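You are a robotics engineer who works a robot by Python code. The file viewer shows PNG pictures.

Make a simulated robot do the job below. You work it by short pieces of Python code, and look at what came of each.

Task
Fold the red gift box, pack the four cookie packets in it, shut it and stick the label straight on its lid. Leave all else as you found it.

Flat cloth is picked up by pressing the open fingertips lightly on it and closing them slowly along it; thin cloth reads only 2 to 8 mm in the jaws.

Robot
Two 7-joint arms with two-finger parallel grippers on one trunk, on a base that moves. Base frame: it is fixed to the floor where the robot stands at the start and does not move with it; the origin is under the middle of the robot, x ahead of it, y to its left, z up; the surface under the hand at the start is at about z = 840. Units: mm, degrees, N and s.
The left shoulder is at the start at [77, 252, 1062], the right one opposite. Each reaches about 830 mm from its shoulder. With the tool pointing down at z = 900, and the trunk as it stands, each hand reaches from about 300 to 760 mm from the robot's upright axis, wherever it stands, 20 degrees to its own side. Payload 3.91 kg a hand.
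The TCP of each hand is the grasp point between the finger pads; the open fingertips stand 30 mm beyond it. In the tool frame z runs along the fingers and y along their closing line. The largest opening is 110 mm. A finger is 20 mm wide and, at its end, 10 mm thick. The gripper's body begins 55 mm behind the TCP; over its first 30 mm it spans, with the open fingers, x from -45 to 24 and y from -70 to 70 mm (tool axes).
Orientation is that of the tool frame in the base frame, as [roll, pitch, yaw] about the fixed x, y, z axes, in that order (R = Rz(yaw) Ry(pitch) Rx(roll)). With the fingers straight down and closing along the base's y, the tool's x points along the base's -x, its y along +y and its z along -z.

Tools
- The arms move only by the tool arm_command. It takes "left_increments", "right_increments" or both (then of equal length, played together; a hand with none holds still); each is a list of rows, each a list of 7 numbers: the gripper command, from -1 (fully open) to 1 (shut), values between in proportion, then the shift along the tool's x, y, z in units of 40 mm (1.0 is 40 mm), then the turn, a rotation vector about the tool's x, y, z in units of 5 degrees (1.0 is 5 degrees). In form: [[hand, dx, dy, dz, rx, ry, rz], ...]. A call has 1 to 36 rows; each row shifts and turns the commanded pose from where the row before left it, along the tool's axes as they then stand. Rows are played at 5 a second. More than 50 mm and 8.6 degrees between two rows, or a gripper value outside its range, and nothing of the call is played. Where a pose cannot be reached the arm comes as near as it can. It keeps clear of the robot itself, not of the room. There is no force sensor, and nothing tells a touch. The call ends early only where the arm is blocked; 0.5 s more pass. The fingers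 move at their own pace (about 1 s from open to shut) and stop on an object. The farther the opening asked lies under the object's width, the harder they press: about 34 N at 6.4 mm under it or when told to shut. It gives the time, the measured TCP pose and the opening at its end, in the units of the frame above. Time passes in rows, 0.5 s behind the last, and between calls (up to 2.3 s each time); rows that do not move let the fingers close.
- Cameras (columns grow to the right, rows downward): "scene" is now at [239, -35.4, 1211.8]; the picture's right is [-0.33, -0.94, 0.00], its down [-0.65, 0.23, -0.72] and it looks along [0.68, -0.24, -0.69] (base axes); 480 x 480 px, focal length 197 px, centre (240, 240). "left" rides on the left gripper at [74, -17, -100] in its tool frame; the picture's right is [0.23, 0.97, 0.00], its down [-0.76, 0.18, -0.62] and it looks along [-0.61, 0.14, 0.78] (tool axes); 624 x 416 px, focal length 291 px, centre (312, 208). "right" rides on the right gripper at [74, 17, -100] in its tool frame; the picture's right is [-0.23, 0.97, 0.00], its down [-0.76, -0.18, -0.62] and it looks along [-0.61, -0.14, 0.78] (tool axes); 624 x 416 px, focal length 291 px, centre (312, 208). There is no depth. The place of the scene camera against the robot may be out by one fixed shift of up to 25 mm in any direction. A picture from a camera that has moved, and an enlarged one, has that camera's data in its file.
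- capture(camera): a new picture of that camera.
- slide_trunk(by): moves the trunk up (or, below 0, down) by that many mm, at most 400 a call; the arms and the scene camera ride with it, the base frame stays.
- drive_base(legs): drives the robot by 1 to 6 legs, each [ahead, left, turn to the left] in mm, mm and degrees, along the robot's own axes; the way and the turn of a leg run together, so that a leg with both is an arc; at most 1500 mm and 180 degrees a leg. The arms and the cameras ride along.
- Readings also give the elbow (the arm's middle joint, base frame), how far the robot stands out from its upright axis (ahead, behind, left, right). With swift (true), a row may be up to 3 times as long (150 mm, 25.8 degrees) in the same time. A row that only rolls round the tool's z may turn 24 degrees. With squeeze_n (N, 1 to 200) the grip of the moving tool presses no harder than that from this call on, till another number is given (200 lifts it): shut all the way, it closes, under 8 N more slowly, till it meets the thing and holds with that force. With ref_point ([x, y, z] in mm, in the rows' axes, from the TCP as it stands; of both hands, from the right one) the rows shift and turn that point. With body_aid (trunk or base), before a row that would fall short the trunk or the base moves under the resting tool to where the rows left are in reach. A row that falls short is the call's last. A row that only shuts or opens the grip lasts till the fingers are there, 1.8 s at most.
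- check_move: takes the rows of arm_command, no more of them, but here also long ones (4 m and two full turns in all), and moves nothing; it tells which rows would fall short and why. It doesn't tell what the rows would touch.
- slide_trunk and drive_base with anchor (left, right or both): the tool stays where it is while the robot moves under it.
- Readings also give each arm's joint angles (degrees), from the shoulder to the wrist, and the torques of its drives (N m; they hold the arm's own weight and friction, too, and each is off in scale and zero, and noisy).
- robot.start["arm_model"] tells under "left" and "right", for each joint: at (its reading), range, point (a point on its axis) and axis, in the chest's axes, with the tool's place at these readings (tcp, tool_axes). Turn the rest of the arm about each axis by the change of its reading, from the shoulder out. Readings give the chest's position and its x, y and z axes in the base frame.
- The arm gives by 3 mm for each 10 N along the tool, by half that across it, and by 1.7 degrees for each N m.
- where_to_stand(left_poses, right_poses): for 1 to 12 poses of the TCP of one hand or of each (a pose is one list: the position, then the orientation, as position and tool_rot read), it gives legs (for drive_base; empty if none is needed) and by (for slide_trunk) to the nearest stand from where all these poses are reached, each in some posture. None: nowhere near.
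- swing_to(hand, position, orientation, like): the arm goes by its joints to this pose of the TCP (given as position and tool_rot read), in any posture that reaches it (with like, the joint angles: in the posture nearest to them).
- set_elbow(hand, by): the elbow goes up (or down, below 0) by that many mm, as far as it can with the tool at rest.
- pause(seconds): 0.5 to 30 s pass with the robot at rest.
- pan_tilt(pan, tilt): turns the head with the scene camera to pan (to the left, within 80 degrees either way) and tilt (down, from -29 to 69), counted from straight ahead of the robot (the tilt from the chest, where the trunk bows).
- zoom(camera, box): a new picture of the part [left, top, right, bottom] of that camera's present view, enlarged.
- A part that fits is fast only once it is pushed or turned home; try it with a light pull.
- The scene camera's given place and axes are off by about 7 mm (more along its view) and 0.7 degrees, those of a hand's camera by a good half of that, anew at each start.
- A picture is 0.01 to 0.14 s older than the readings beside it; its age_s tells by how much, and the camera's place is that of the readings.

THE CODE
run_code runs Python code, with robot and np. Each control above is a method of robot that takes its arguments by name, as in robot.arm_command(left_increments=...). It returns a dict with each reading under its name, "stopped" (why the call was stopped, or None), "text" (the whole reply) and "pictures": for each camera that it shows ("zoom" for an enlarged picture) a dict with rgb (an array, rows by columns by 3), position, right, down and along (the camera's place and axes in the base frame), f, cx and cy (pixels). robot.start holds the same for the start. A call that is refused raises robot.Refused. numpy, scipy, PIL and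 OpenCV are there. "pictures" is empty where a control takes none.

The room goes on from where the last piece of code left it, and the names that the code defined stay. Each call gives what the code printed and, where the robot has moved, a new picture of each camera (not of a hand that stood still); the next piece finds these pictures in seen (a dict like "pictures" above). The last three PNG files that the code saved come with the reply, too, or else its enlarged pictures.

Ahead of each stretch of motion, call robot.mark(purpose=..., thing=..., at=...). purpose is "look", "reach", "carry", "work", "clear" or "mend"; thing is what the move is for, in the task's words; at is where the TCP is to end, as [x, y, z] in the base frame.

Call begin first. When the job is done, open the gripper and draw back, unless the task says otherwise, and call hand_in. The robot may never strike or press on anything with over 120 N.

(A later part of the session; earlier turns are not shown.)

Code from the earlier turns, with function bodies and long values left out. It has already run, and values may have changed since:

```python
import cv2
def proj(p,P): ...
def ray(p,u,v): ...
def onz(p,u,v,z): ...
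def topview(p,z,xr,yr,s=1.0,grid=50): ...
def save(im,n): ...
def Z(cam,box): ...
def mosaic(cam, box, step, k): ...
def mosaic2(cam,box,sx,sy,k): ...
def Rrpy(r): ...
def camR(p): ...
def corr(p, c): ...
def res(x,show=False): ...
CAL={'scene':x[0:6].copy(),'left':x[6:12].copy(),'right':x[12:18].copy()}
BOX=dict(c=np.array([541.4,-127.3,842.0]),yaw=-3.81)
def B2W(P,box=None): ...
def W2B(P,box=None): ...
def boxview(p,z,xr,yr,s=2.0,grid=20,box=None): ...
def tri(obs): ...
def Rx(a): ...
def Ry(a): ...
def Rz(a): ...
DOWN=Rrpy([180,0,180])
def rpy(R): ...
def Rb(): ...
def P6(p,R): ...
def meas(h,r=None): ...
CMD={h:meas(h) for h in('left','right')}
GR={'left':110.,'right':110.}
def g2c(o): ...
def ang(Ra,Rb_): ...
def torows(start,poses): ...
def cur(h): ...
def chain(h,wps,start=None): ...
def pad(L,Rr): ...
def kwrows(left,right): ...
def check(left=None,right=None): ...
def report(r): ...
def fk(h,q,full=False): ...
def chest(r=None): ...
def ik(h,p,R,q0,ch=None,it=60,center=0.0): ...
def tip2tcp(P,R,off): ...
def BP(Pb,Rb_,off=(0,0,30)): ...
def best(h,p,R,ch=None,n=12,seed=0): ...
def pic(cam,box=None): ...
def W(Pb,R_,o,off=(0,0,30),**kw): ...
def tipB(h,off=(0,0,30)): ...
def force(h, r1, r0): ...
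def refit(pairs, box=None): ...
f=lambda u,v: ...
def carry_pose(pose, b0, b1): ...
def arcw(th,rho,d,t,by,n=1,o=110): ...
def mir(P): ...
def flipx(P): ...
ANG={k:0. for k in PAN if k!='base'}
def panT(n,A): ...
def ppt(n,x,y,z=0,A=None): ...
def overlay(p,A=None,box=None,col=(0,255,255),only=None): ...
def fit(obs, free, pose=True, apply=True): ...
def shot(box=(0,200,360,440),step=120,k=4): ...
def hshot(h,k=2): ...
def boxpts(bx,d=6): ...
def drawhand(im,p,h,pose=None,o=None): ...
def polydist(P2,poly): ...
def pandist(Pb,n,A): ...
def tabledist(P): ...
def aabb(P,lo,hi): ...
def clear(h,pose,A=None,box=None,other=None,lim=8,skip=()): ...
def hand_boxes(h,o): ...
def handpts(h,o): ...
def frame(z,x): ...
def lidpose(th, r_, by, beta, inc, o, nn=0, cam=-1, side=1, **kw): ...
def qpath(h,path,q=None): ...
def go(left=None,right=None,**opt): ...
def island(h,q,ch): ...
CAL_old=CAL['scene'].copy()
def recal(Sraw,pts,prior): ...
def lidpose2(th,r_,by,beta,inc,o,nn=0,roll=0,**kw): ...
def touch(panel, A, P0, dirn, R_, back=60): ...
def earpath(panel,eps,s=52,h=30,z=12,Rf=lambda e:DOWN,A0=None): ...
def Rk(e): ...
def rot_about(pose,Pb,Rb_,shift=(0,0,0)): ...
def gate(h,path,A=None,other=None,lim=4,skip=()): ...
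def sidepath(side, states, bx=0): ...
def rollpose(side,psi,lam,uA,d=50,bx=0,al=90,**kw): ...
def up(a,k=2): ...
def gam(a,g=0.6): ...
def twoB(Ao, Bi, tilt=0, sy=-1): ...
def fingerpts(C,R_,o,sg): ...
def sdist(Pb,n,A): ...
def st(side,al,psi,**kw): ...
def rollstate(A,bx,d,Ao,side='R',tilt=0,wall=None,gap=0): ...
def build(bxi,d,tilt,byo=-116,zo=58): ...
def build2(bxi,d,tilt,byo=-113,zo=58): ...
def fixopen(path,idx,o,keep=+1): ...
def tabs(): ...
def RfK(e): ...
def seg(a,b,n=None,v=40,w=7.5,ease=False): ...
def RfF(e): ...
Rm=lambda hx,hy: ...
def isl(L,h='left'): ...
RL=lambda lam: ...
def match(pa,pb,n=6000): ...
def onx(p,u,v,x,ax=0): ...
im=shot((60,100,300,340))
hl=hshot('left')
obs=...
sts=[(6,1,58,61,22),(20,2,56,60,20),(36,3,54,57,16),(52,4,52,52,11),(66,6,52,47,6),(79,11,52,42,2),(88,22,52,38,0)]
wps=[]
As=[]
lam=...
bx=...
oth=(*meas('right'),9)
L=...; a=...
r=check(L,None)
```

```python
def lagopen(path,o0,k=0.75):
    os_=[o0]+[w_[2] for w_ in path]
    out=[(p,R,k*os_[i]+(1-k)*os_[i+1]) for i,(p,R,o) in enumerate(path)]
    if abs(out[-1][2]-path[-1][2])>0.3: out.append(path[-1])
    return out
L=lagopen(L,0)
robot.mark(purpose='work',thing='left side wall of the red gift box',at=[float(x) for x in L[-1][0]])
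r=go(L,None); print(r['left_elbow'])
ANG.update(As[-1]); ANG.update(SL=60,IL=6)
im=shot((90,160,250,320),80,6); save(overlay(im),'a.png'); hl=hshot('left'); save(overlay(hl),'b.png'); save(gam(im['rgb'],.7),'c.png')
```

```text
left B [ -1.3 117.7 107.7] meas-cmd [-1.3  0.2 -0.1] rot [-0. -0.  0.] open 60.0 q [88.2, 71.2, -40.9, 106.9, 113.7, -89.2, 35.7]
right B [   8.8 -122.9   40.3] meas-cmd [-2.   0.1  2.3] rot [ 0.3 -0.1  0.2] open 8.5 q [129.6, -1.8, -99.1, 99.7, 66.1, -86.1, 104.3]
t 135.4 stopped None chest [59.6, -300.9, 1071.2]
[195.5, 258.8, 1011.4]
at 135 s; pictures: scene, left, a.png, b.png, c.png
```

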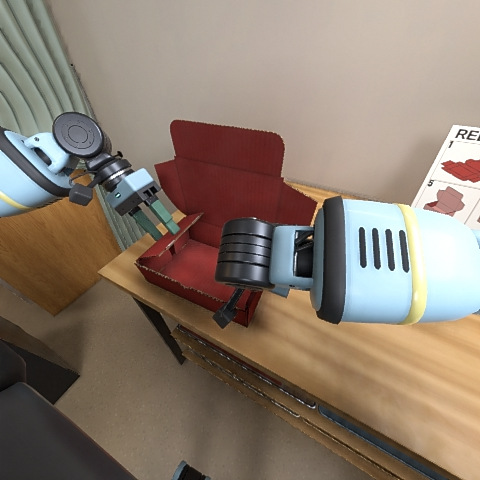

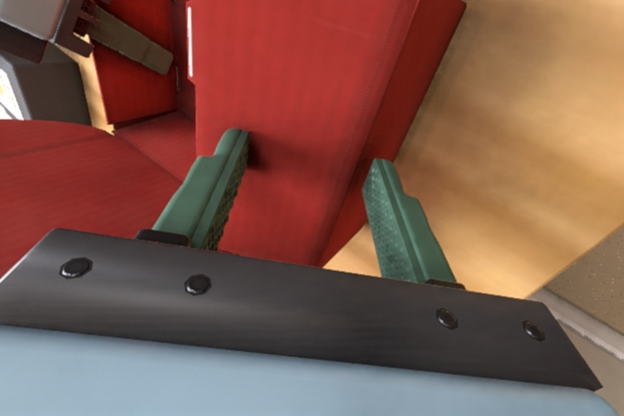

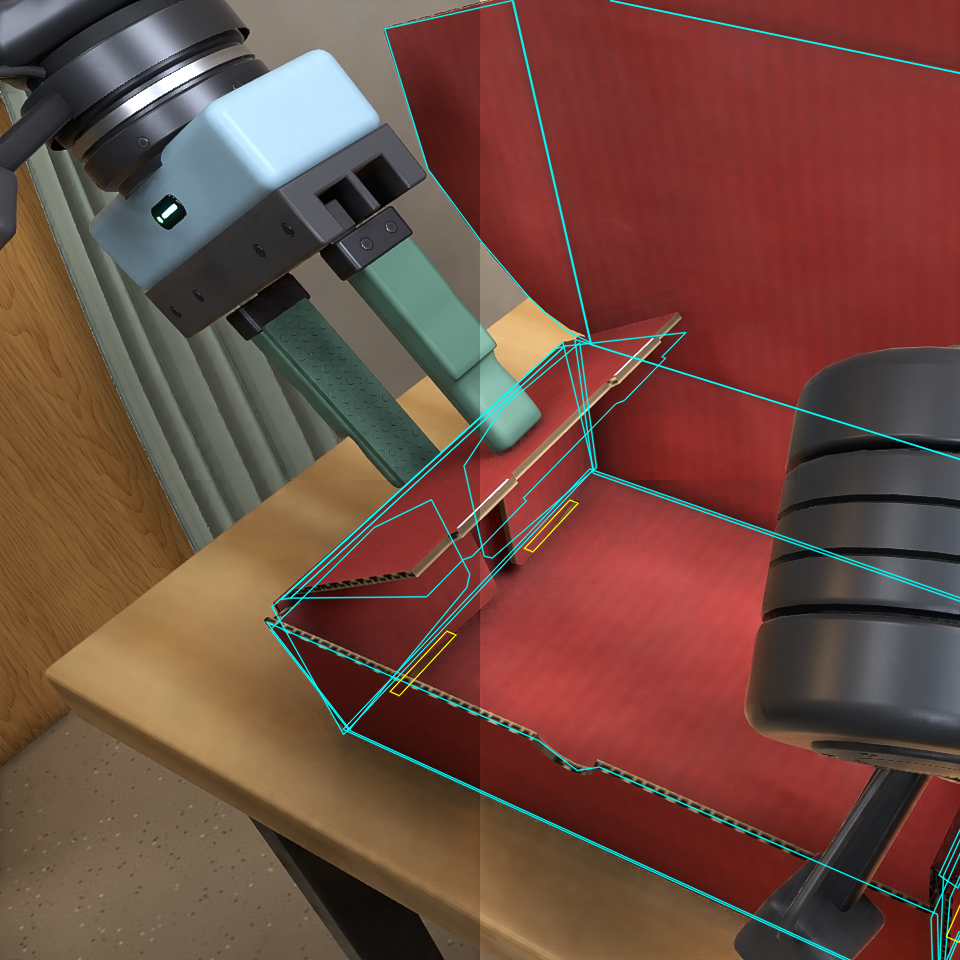

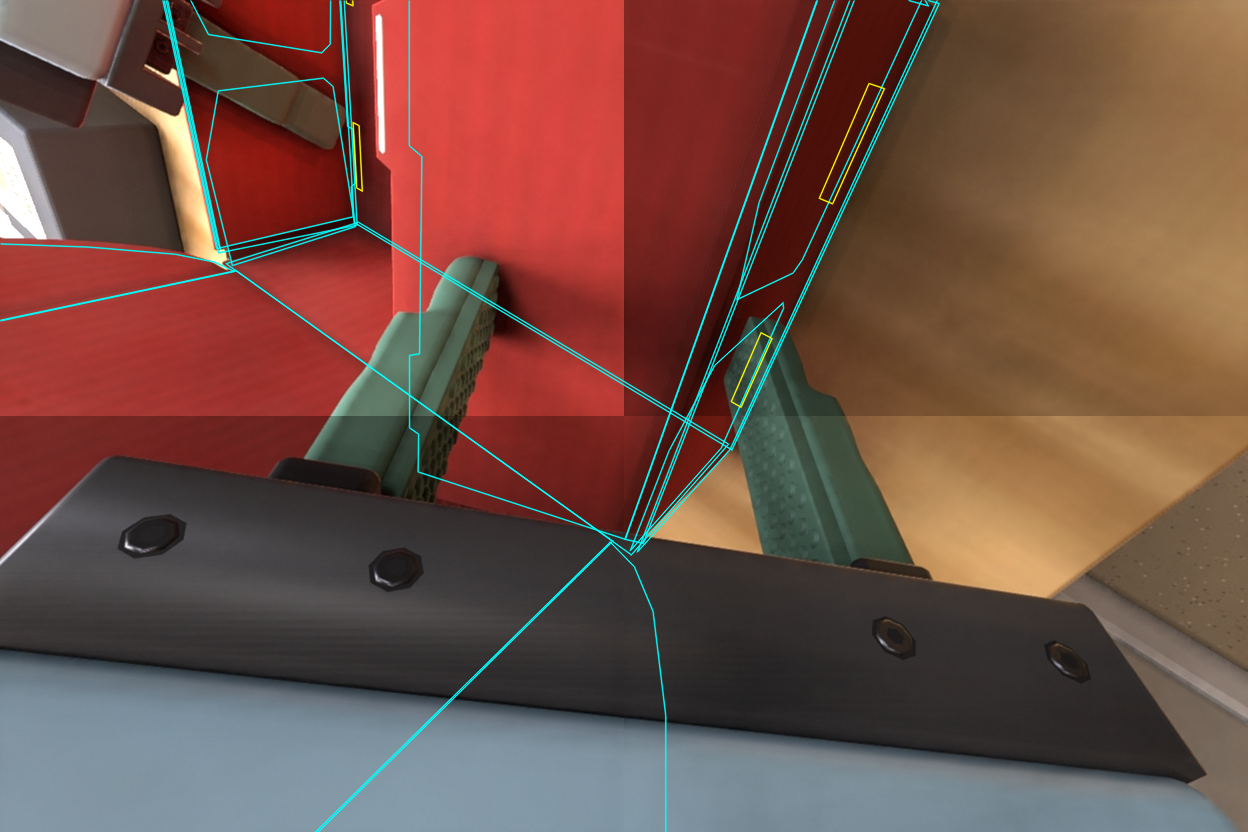

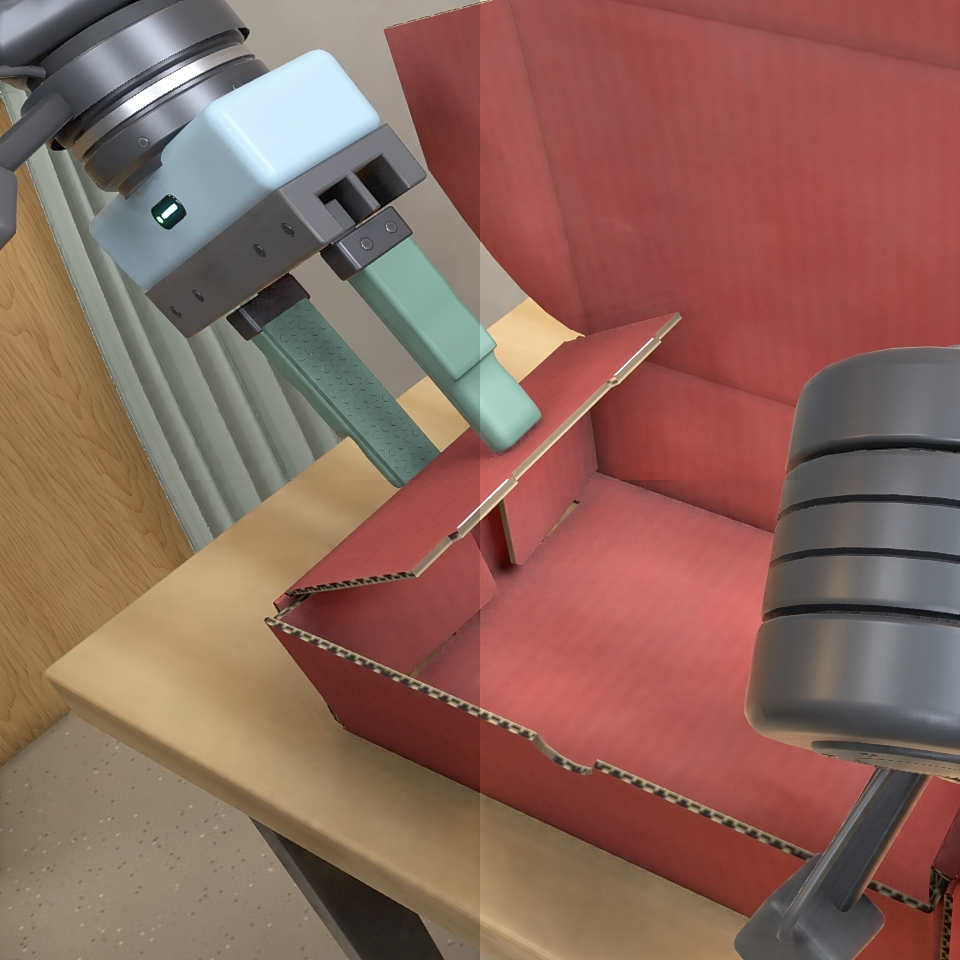

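```python
obs=[(im,'IL',-73.1,274.1,417,576),(im,'IL',73.1,274.1,682,317),(im,'IL',-76,203,292,598),(im,'OL',-80.3,196.8,275,606),(im,'F',-151.8,120.5,267,622,-1.3),(im,'KL',82.3,191,517,565),(im,'FL',-86.5,195,496,587),(im,'FL',-82.3,191,492,598),
(im,'base',79,123,597,473),(im,'OL',-80.3,123,337,720,-1.3),(hl,'IL',-26.5,274.1,392,168,-2.7),(hl,'IL',26.5,274.1,394,365,-2.7),(hl,'OL',-80.3,123,932,4,-2.7),(hl,'OL',80.3,123,726,447,-2.7)]
fit(obs,['F','FL','KL','OL','SL','IL'],pose=True); print(BOX)
p,R=meas('left'); pB=W2B(p+R@np.array([0,0,30.])); R_=Rb().T@R
P=fingerpts(pB,R_,60,-1); Rr_,t=panT('IL',ANG); Ql=(P-t)@Rr_; h=-(Ql[:,2]+2.7); i=h.argmin(); print('contact',Ql[i].round(1),P[i].round(1),h.min())
save(overlay(im),'a.png'); save(overlay(hl),'b.png')
```

```text
dpose [-1.6 -2.3 -1.3] {'F': 84.5, 'FL': 98.2, 'KL': 96.3, 'OL': 89.9, 'SL': 55.0, 'IL': 4.2} res mm [1.5 0.8 0.7 0.6 0.3 0.1 0.6 0.1 1.4 4.4 0.8 0.9 3.3 1.3]
{'c': array([463.6 , -90.27, 842.3 ]), 'yaw': np.float64(-0.5846640800514465)}
contact [-10.4 249.5  -0.8] [-10.4  78.  100. ] -1.9367939424636407
at 135 s; pictures: a.png, b.png
```

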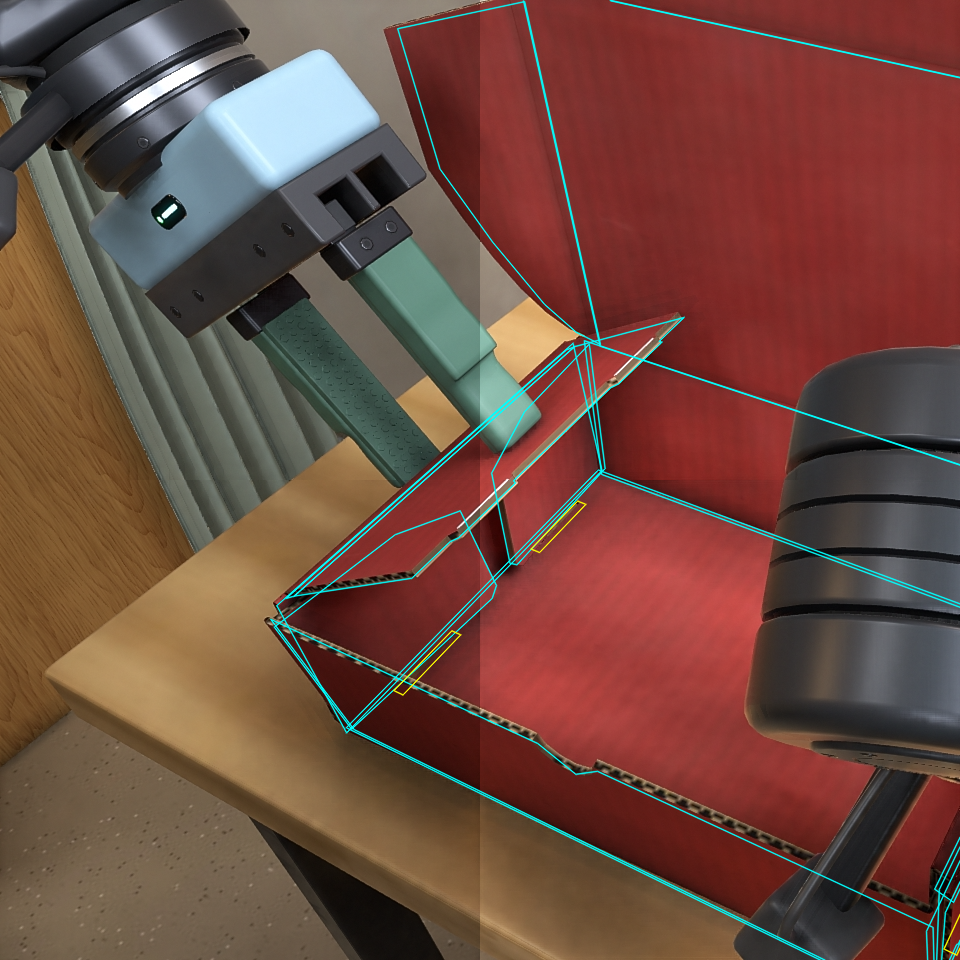

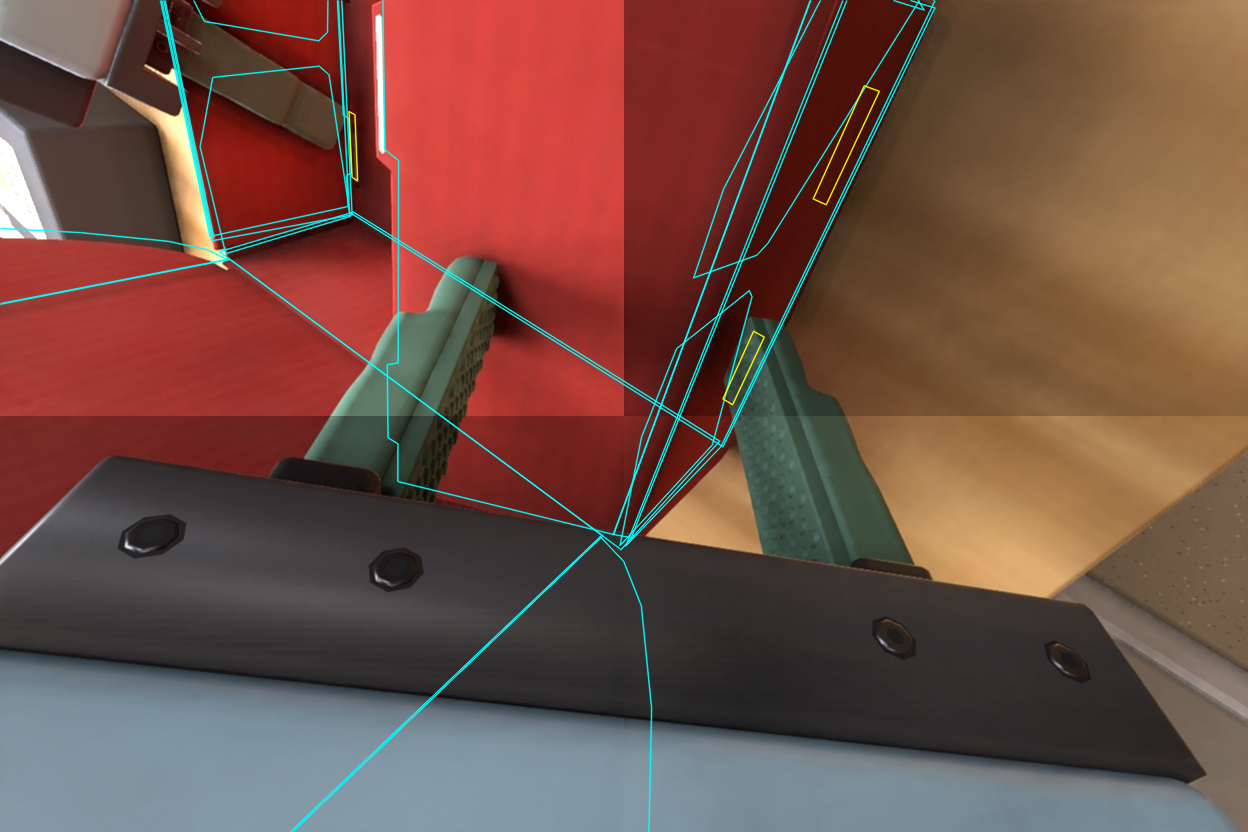

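```python
BOX.update(c=np.array([465.0,-88.4,842.3]),yaw=0.5)
fit(obs,['F','FL','KL','OL','SL','IL'],pose=False)
pB=W2B(p+R@np.array([0,0,30.])); R_=Rb().T@R
P=fingerpts(pB,R_,60,-1); Rr_,t=panT('IL',ANG); Ql=(P-t)@Rr_; h=-(Ql[:,2]+2.7); i=h.argmin(); print('contact',Ql[i].round(1),P[i].round(1),h.min()); d0=Ql[i,1]-203
def st2(side,al,psi,**kw):
    A=st(side,al,psi,**kw); A['S'+side]=min(psi-4,100); A['I'+side]=psi-A['S'+side]; return A
specs=[(st2('L',88,72,FL=90,KL=90),0,d0,(0,130,64),'OL',1.5),(st2('L',88,88,FL=90,KL=90),0,d0,(0,130,60),'OL',1.5),(st2('L',88.5,104,FL=90,KL=90),0,d0,(0,130,54),'OL',1)]
wps=[]
for A,bx,dd,Ao,wall,gap in specs:
    C,R_,o,Ao2,Bi=rollstate(A,bx,dd,Ao,side='L',wall=wall,gap=gap); w_=W(C,R_,o,n=1); wps.append(w_); print(Ao2.round(1),Bi.round(1),round(o,1),R_[:,2].round(2),clear('left',w_,A,other=oth,lim=6))
L=chain('left',wps); print(len(L),[round(float(x[2]),1) for x in L]); r=check(L,None)
```

```text
dpose [ 0. -0. -0.] {'F': 84.9, 'FL': 99.4, 'KL': 98.1, 'OL': 91.2, 'SL': 47.2, 'IL': 11.5} res mm [1.  0.3 0.5 1.  0.3 0.2 0.3 1.  2.8 4.9 0.6 1.4 4.2 3.3]
contact [-10.3 249.6  -0.7] [-10.3  76.4 100. ] -2.028603578277167
[  0.  128.5  64.1] [ 0.  78.9 92. ] 56.9 [ 0.   -0.49 -0.87] {'tip-OL': 1.5, 'tip-IL': 0.0}
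[  0.  128.3  60.1] [ 0.  74.7 78.5] 56.7 [ 0.   -0.32 -0.95] {'tip-OL': 1.5, 'tip-IL': 0.0}
[  0.  127.1  54.1] [ 0.  73.6 63.6] 54.3 [ 0.   -0.18 -0.98] {'tip-KL': 5.4, 'tip-FL': 5.4, 'tip-OL': 1.0, 'tip-SL': 5.1, 'tip-IL': 0.0}
5 [56.9, 56.8, 56.7, 55.5, 54.3]
every row is in reach
at 135 s; pictures: scene
```

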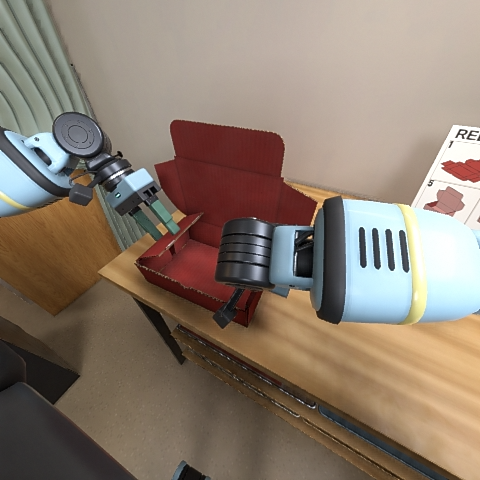

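```python
fixopen(L,range(len(L)),GR['left'],keep=-1)
robot.mark(purpose='work',thing='left inner wall of the red gift box',at=[float(x) for x in L[-1][0]])
r=go(L,None)
ANG.update(specs[-1][0])
im=shot((90,160,250,320),80,6); save(overlay(im),'a.png'); hl=hshot('left'); save(overlay(hl),'b.png'); save(gam(im['rgb'],.7),'c.png')
```

```text
left B [ -1.3 108.7  88.5] meas-cmd [-1.3  0.2  0.6] rot [ 0.2 -0.1  0. ] open 59.9 q [96.8, 63.0, -48.4, 113.3, 93.6, -104.1, 48.2]
right B [   9.4 -122.5   40.3] meas-cmd [-2.   0.1  2.3] rot [ 0.3 -0.1  0.1] open 8.5 q [129.6, -1.8, -99.1, 99.7, 66.1, -86.1, 104.3]
t 136.9 stopped None chest [59.6, -301.0, 1071.2]
at 137 s; pictures: scene, left, a.png, b.png, c.png
```

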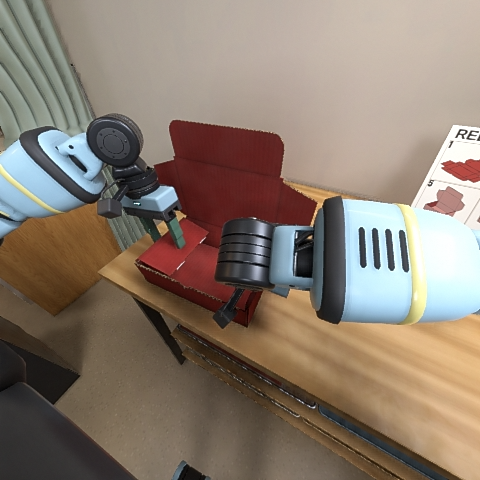

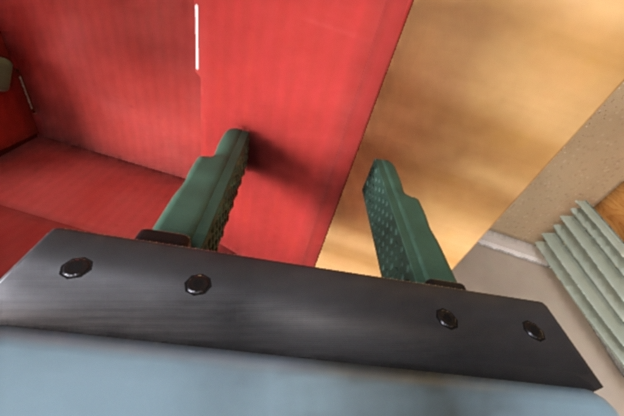

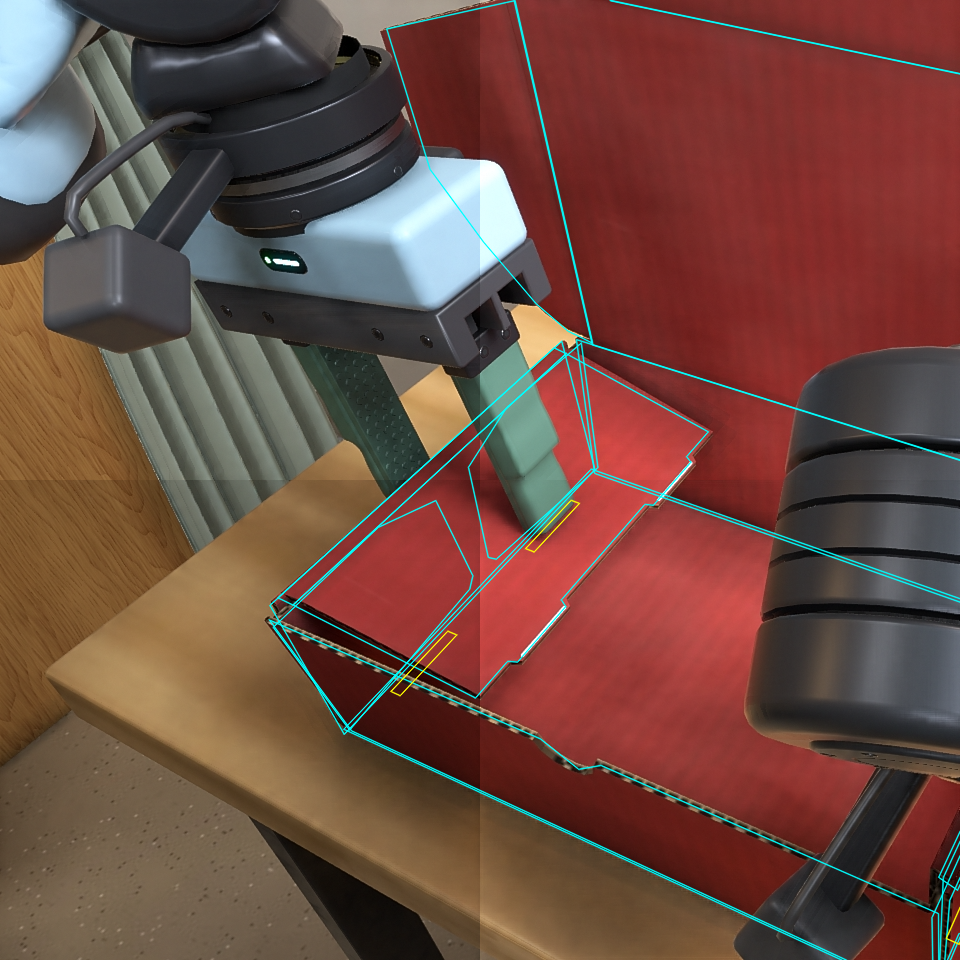

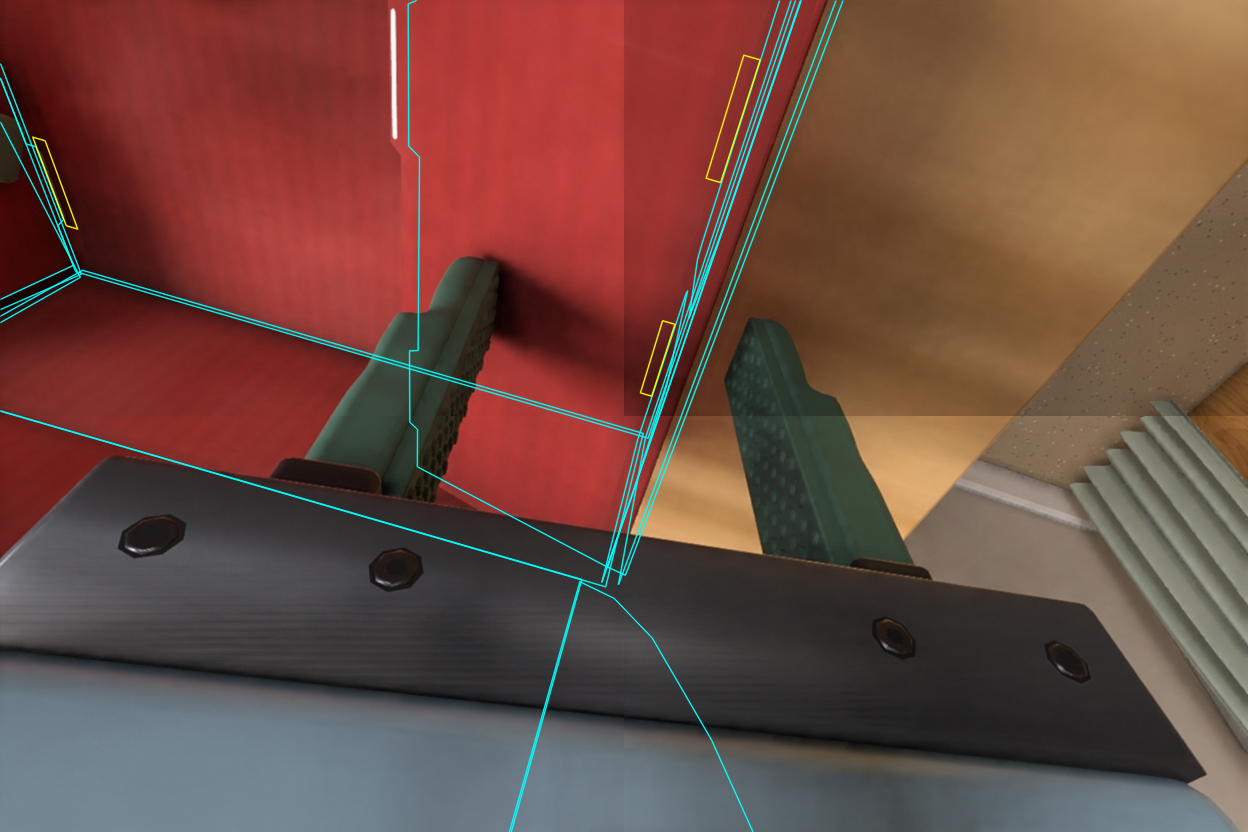

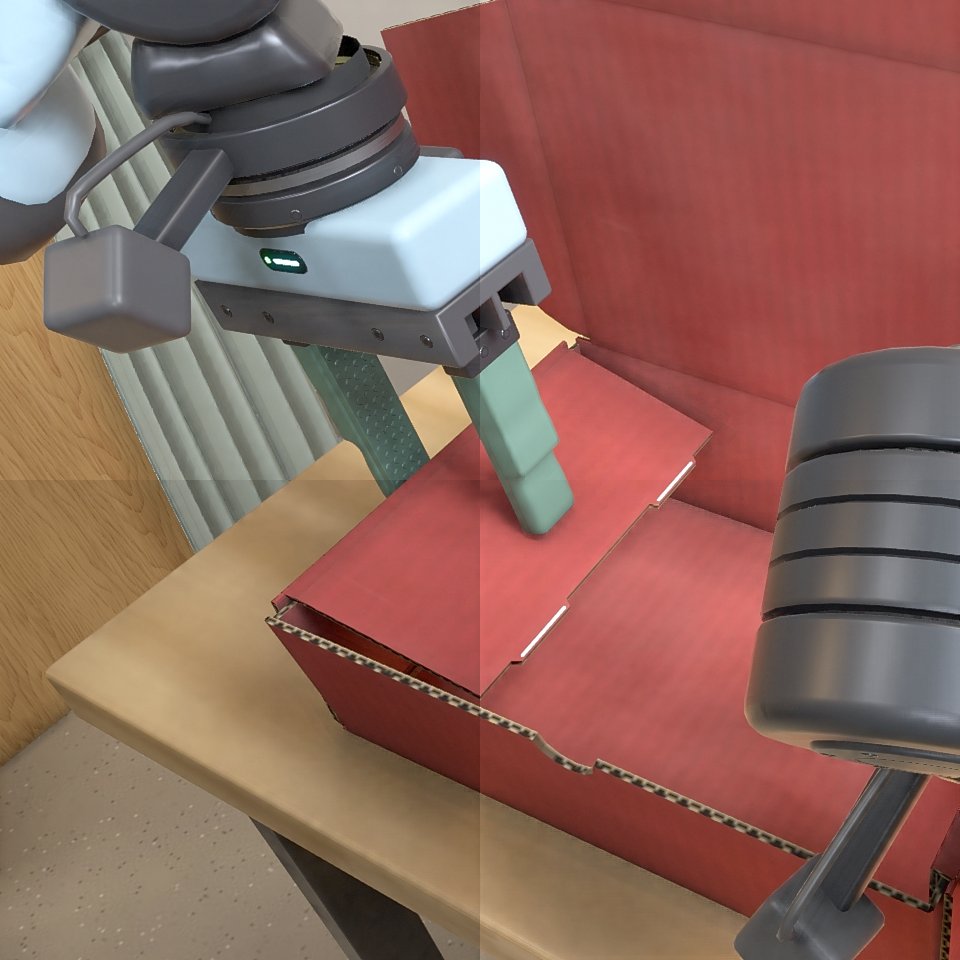

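```python
specs=[(st2('L',89,120,FL=90,KL=90),0,d0+3,(0,130,44),'OL',0.5),(st2('L',90,137,FL=90,KL=90),0,d0+9,(0,130,30),'OL',0.5),(st2('L',90,151,FL=90,KL=90),0,d0+15,(0,130,18),'OL',0.5)]
wps=[]
for A,bx,dd,Ao,wall,gap in specs:
    C,R_,o,Ao2,Bi=rollstate(A,bx,dd,Ao,side='L',wall=wall,gap=gap); w_=W(C,R_,o,n=1); wps.append(w_); print(Ao2.round(1),Bi.round(1),round(o,1),R_[:,2].round(2),clear('left',w_,A,other=oth,lim=6))
wps+=[W((0,110,8),DOWN,30,n=1),W((0,115,7),DOWN,20,n=1),W((0,119,8),DOWN,10,n=1),W((0,120.5,9),DOWN,0,n=1)]
L=lagopen(chain('left',wps),GR['left']); L+=[L[-1]]; print(len(L),[round(float(x[2]),1) for x in L])
robot.mark(purpose='work',thing='left inner wall of the red gift box, tabs into slots',at=[float(x) for x in L[-1][0]])
r=go(L,None)
ANG.update(OL=90,SL=72,IL=108)
im=shot((90,160,250,320),80,6); hl=hshot('left'); save(overlay(hl),'b.png'); save(gam(im['rgb'],.7),'c.png')
za=pic('left',(230,30,350,110)); zb=pic('scene',(150,230,200,280)); save(np.hstack([gam(za['rgb'],.55),cv2.resize(gam(zb['rgb'],.55),(416,416))]),'a.png')
```

```text
[  0.  126.   44.1] [ 0.  74.2 49.4] 52.0 [ 0.   -0.1  -0.99] {'tip-KL': 4.3, 'tip-FL': 4.3, 'tip-OL': 0.5, 'tip-SL': 4.8, 'tip-IL': 0.0, 'fing-OL': 2.6, 'fing-SL': 4.6}
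[  0.  125.2  30. ] [ 0.  77.7 32.2] 47.6 [ 0.   -0.05 -1.  ] {'tip-KL': 3.5, 'tip-FL': 3.5, 'tip-OL': 0.5, 'tip-IL': 0.0, 'fing-KL': 4.6, 'fing-FL': 4.6, 'fing-OL': 1.6, 'fing-SL': 4.0}
[  0.  125.2  18. ] [ 0.  85.3 18.3] 39.9 [ 0.   -0.01 -1.  ] {'tip-KL': 3.5, 'tip-FL': 3.5, 'tip-OL': 0.5, 'tip-IL': 0.0, 'fing-KL': 3.7, 'fing-FL': 3.7, 'fing-OL': 0.7, 'fing-SL': 2.7}
9 [58.2, 50.9, 45.6, 37.4, 27.5, 17.5, 7.5, 0.0, 0.0]
left B [ -1.3 118.3  39.1] meas-cmd [-1.3 -2.2  0.1] rot [ 0.  -0.2 -0.2] open 8.6 q [95.0, 62.3, -55.0, 115.2, 83.0, -104.5, 48.5]
right B [   9.5 -122.7   40.3] meas-cmd [-1.9 -0.1  2.3] rot [ 0.3 -0.1  0.2] open 8.5 q [129.5, -1.9, -99.1, 99.6, 66.1, -86.0, 104.3]
t 139.0 stopped None chest [59.0, -301.6, 1074.0]
at 139 s; pictures: scene, left, b.png, c.png, a.png
```

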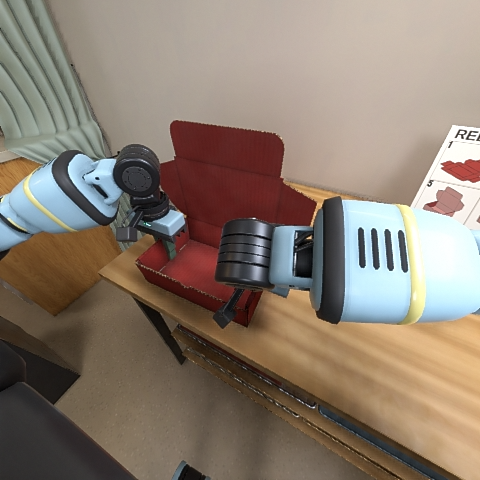

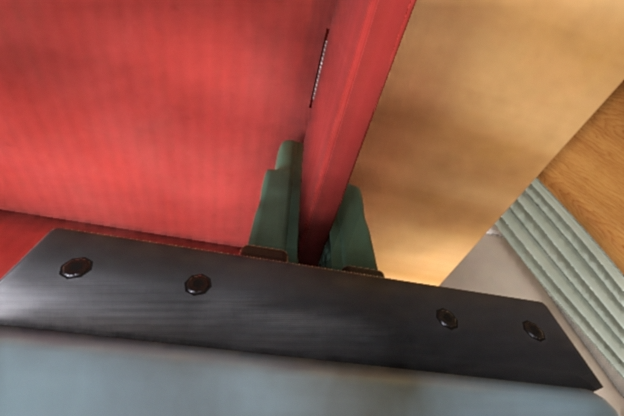

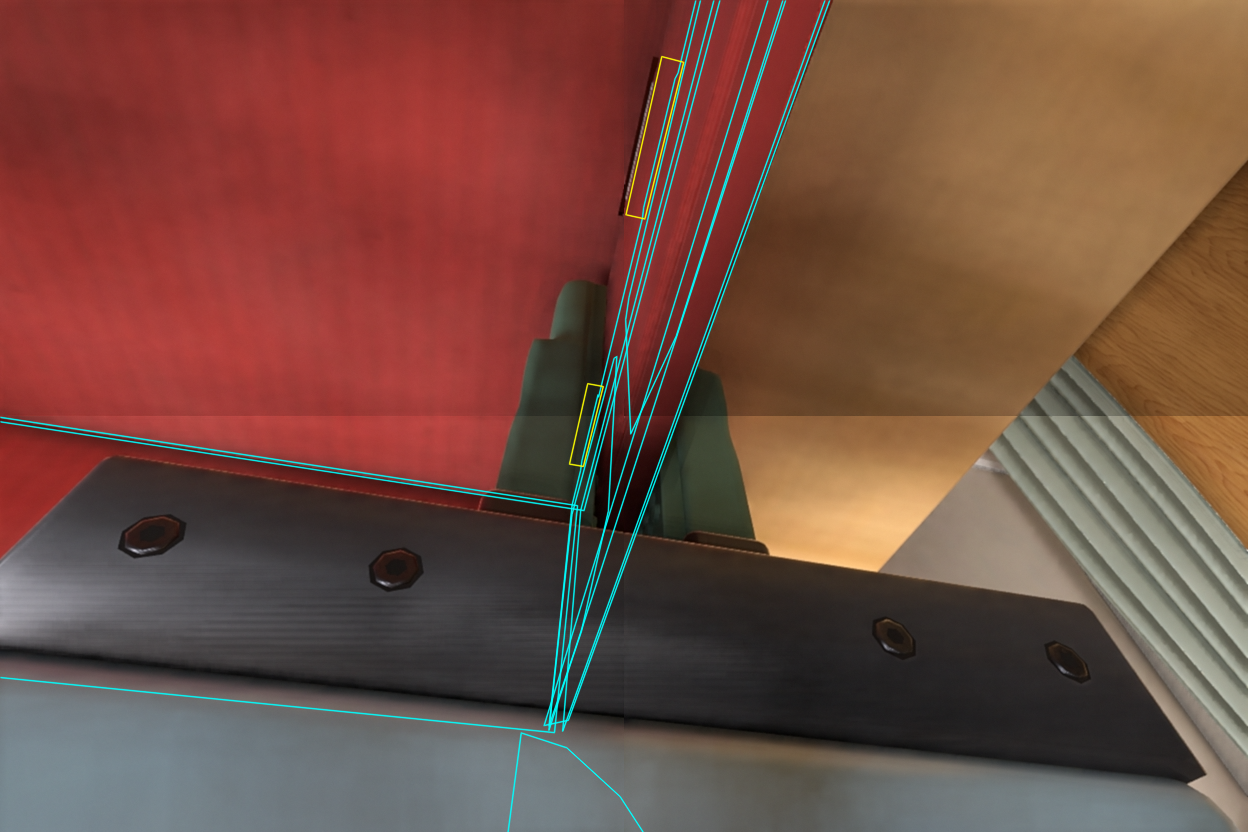

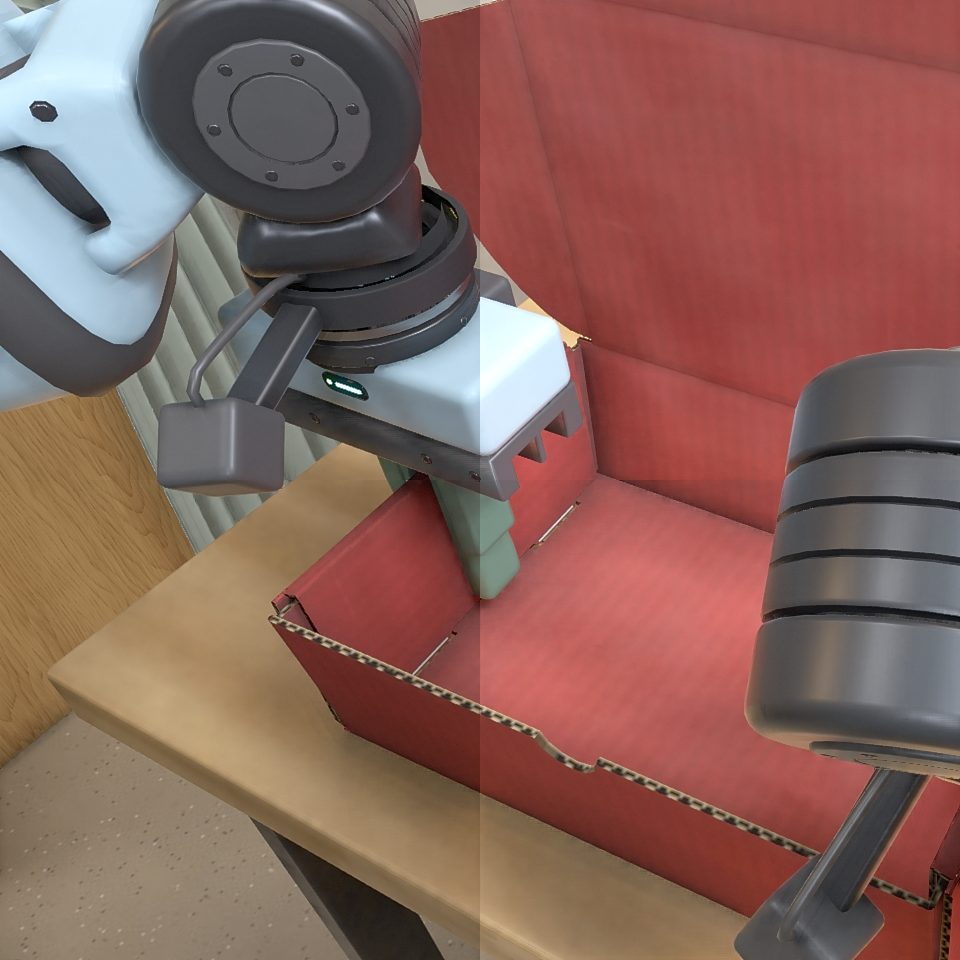

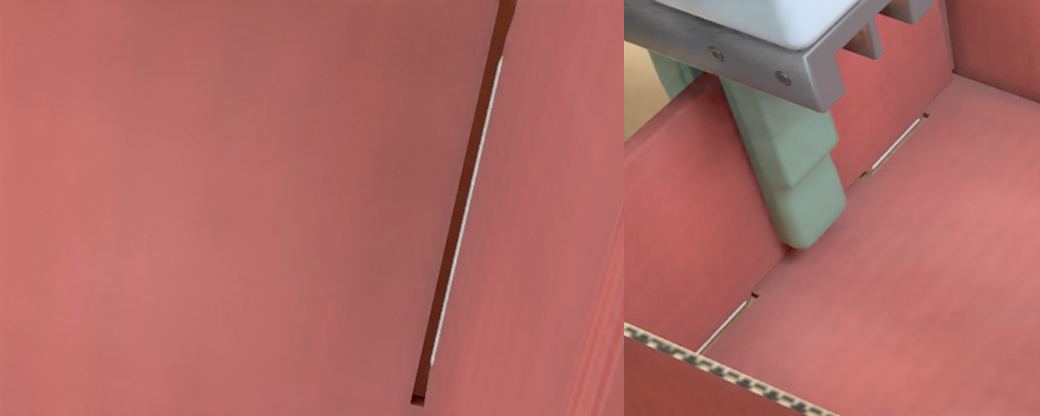

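```python
zs=[pic('scene',(172,238,192,258)),pic('scene',(153,258,173,278))]
a=np.hstack([gam(z['rgb'],.6) for z in zs]); save(a,'a.png')
hl1=pic('left'); print(proj(hl1,B2W([41,-116,0])),proj(hl1,B2W([-41,-116,0])))
hr=hshot('right'); save(overlay(hr),'b.png')
z=zs[0]; ov=overlay(z,only=['IL','base']); z=zs[1]; save(np.hstack([ov,overlay(z,only=['IL','base'])]),'c.png')
```

```text
[-159.74  135.05] [-350.28  -89.29]
at 139 s; pictures: a.png, b.png, c.png
```

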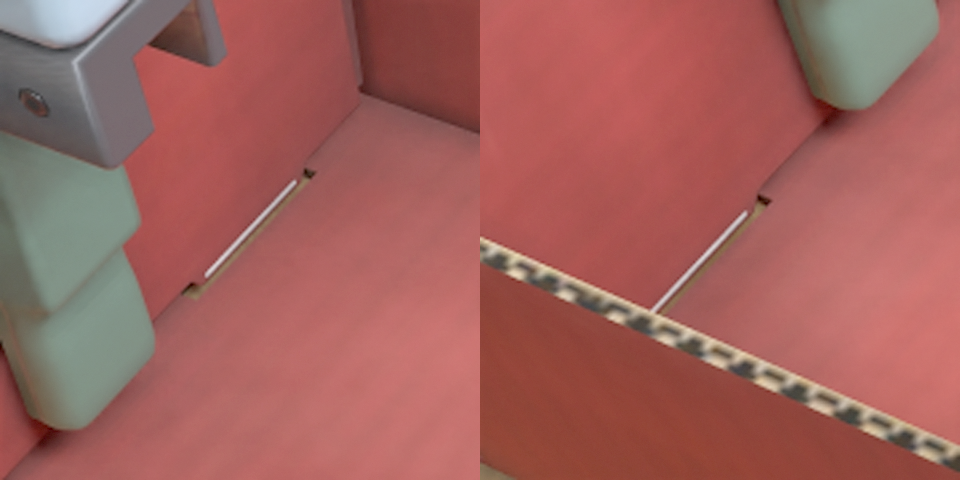

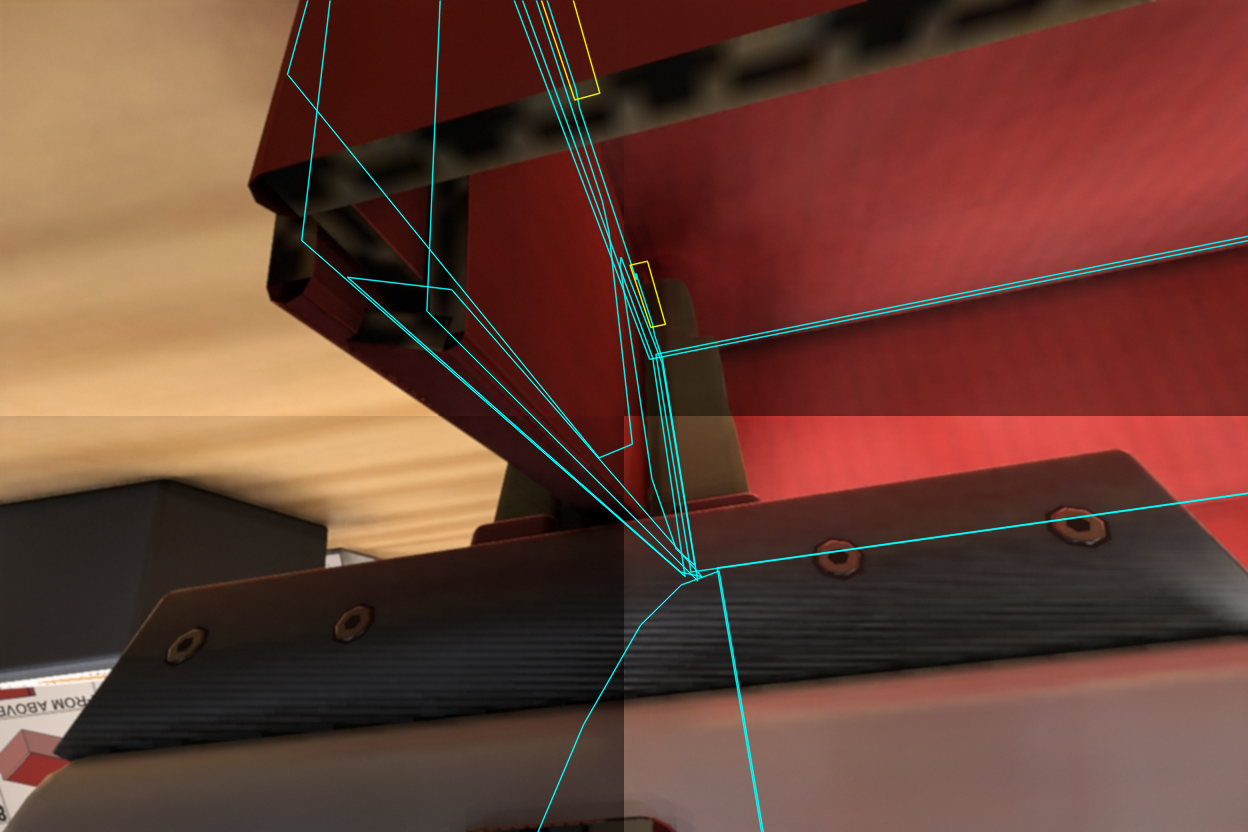

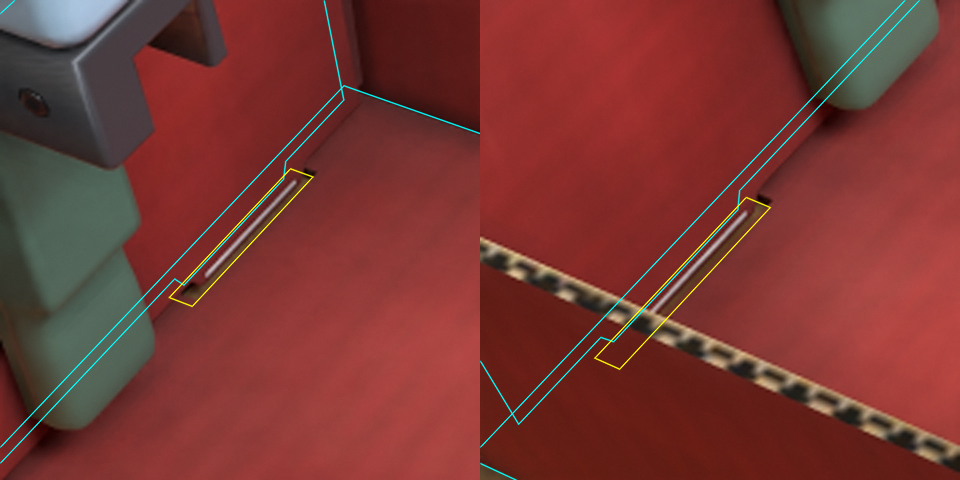

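```python
CAL_p25=CAL['scene'].copy()
robot.mark(purpose='look',thing='cookie packets',at=[float(x) for x in CMD['right'][0]])
r=robot.pan_tilt(pan=-19.4,tilt=43.7); LAST=r
CAL['scene']=np.array(CAL_old)
S=shot((0,0,480,480),120,3); save(overlay(S),'a.png')
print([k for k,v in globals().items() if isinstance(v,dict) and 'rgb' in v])
```

```text
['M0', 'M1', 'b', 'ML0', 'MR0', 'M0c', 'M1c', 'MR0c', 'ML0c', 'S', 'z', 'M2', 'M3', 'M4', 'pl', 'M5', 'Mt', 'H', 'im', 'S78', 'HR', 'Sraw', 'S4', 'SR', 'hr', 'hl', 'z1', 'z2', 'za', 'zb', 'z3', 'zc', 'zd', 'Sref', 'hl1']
at 141 s; pictures: scene, a.png
```

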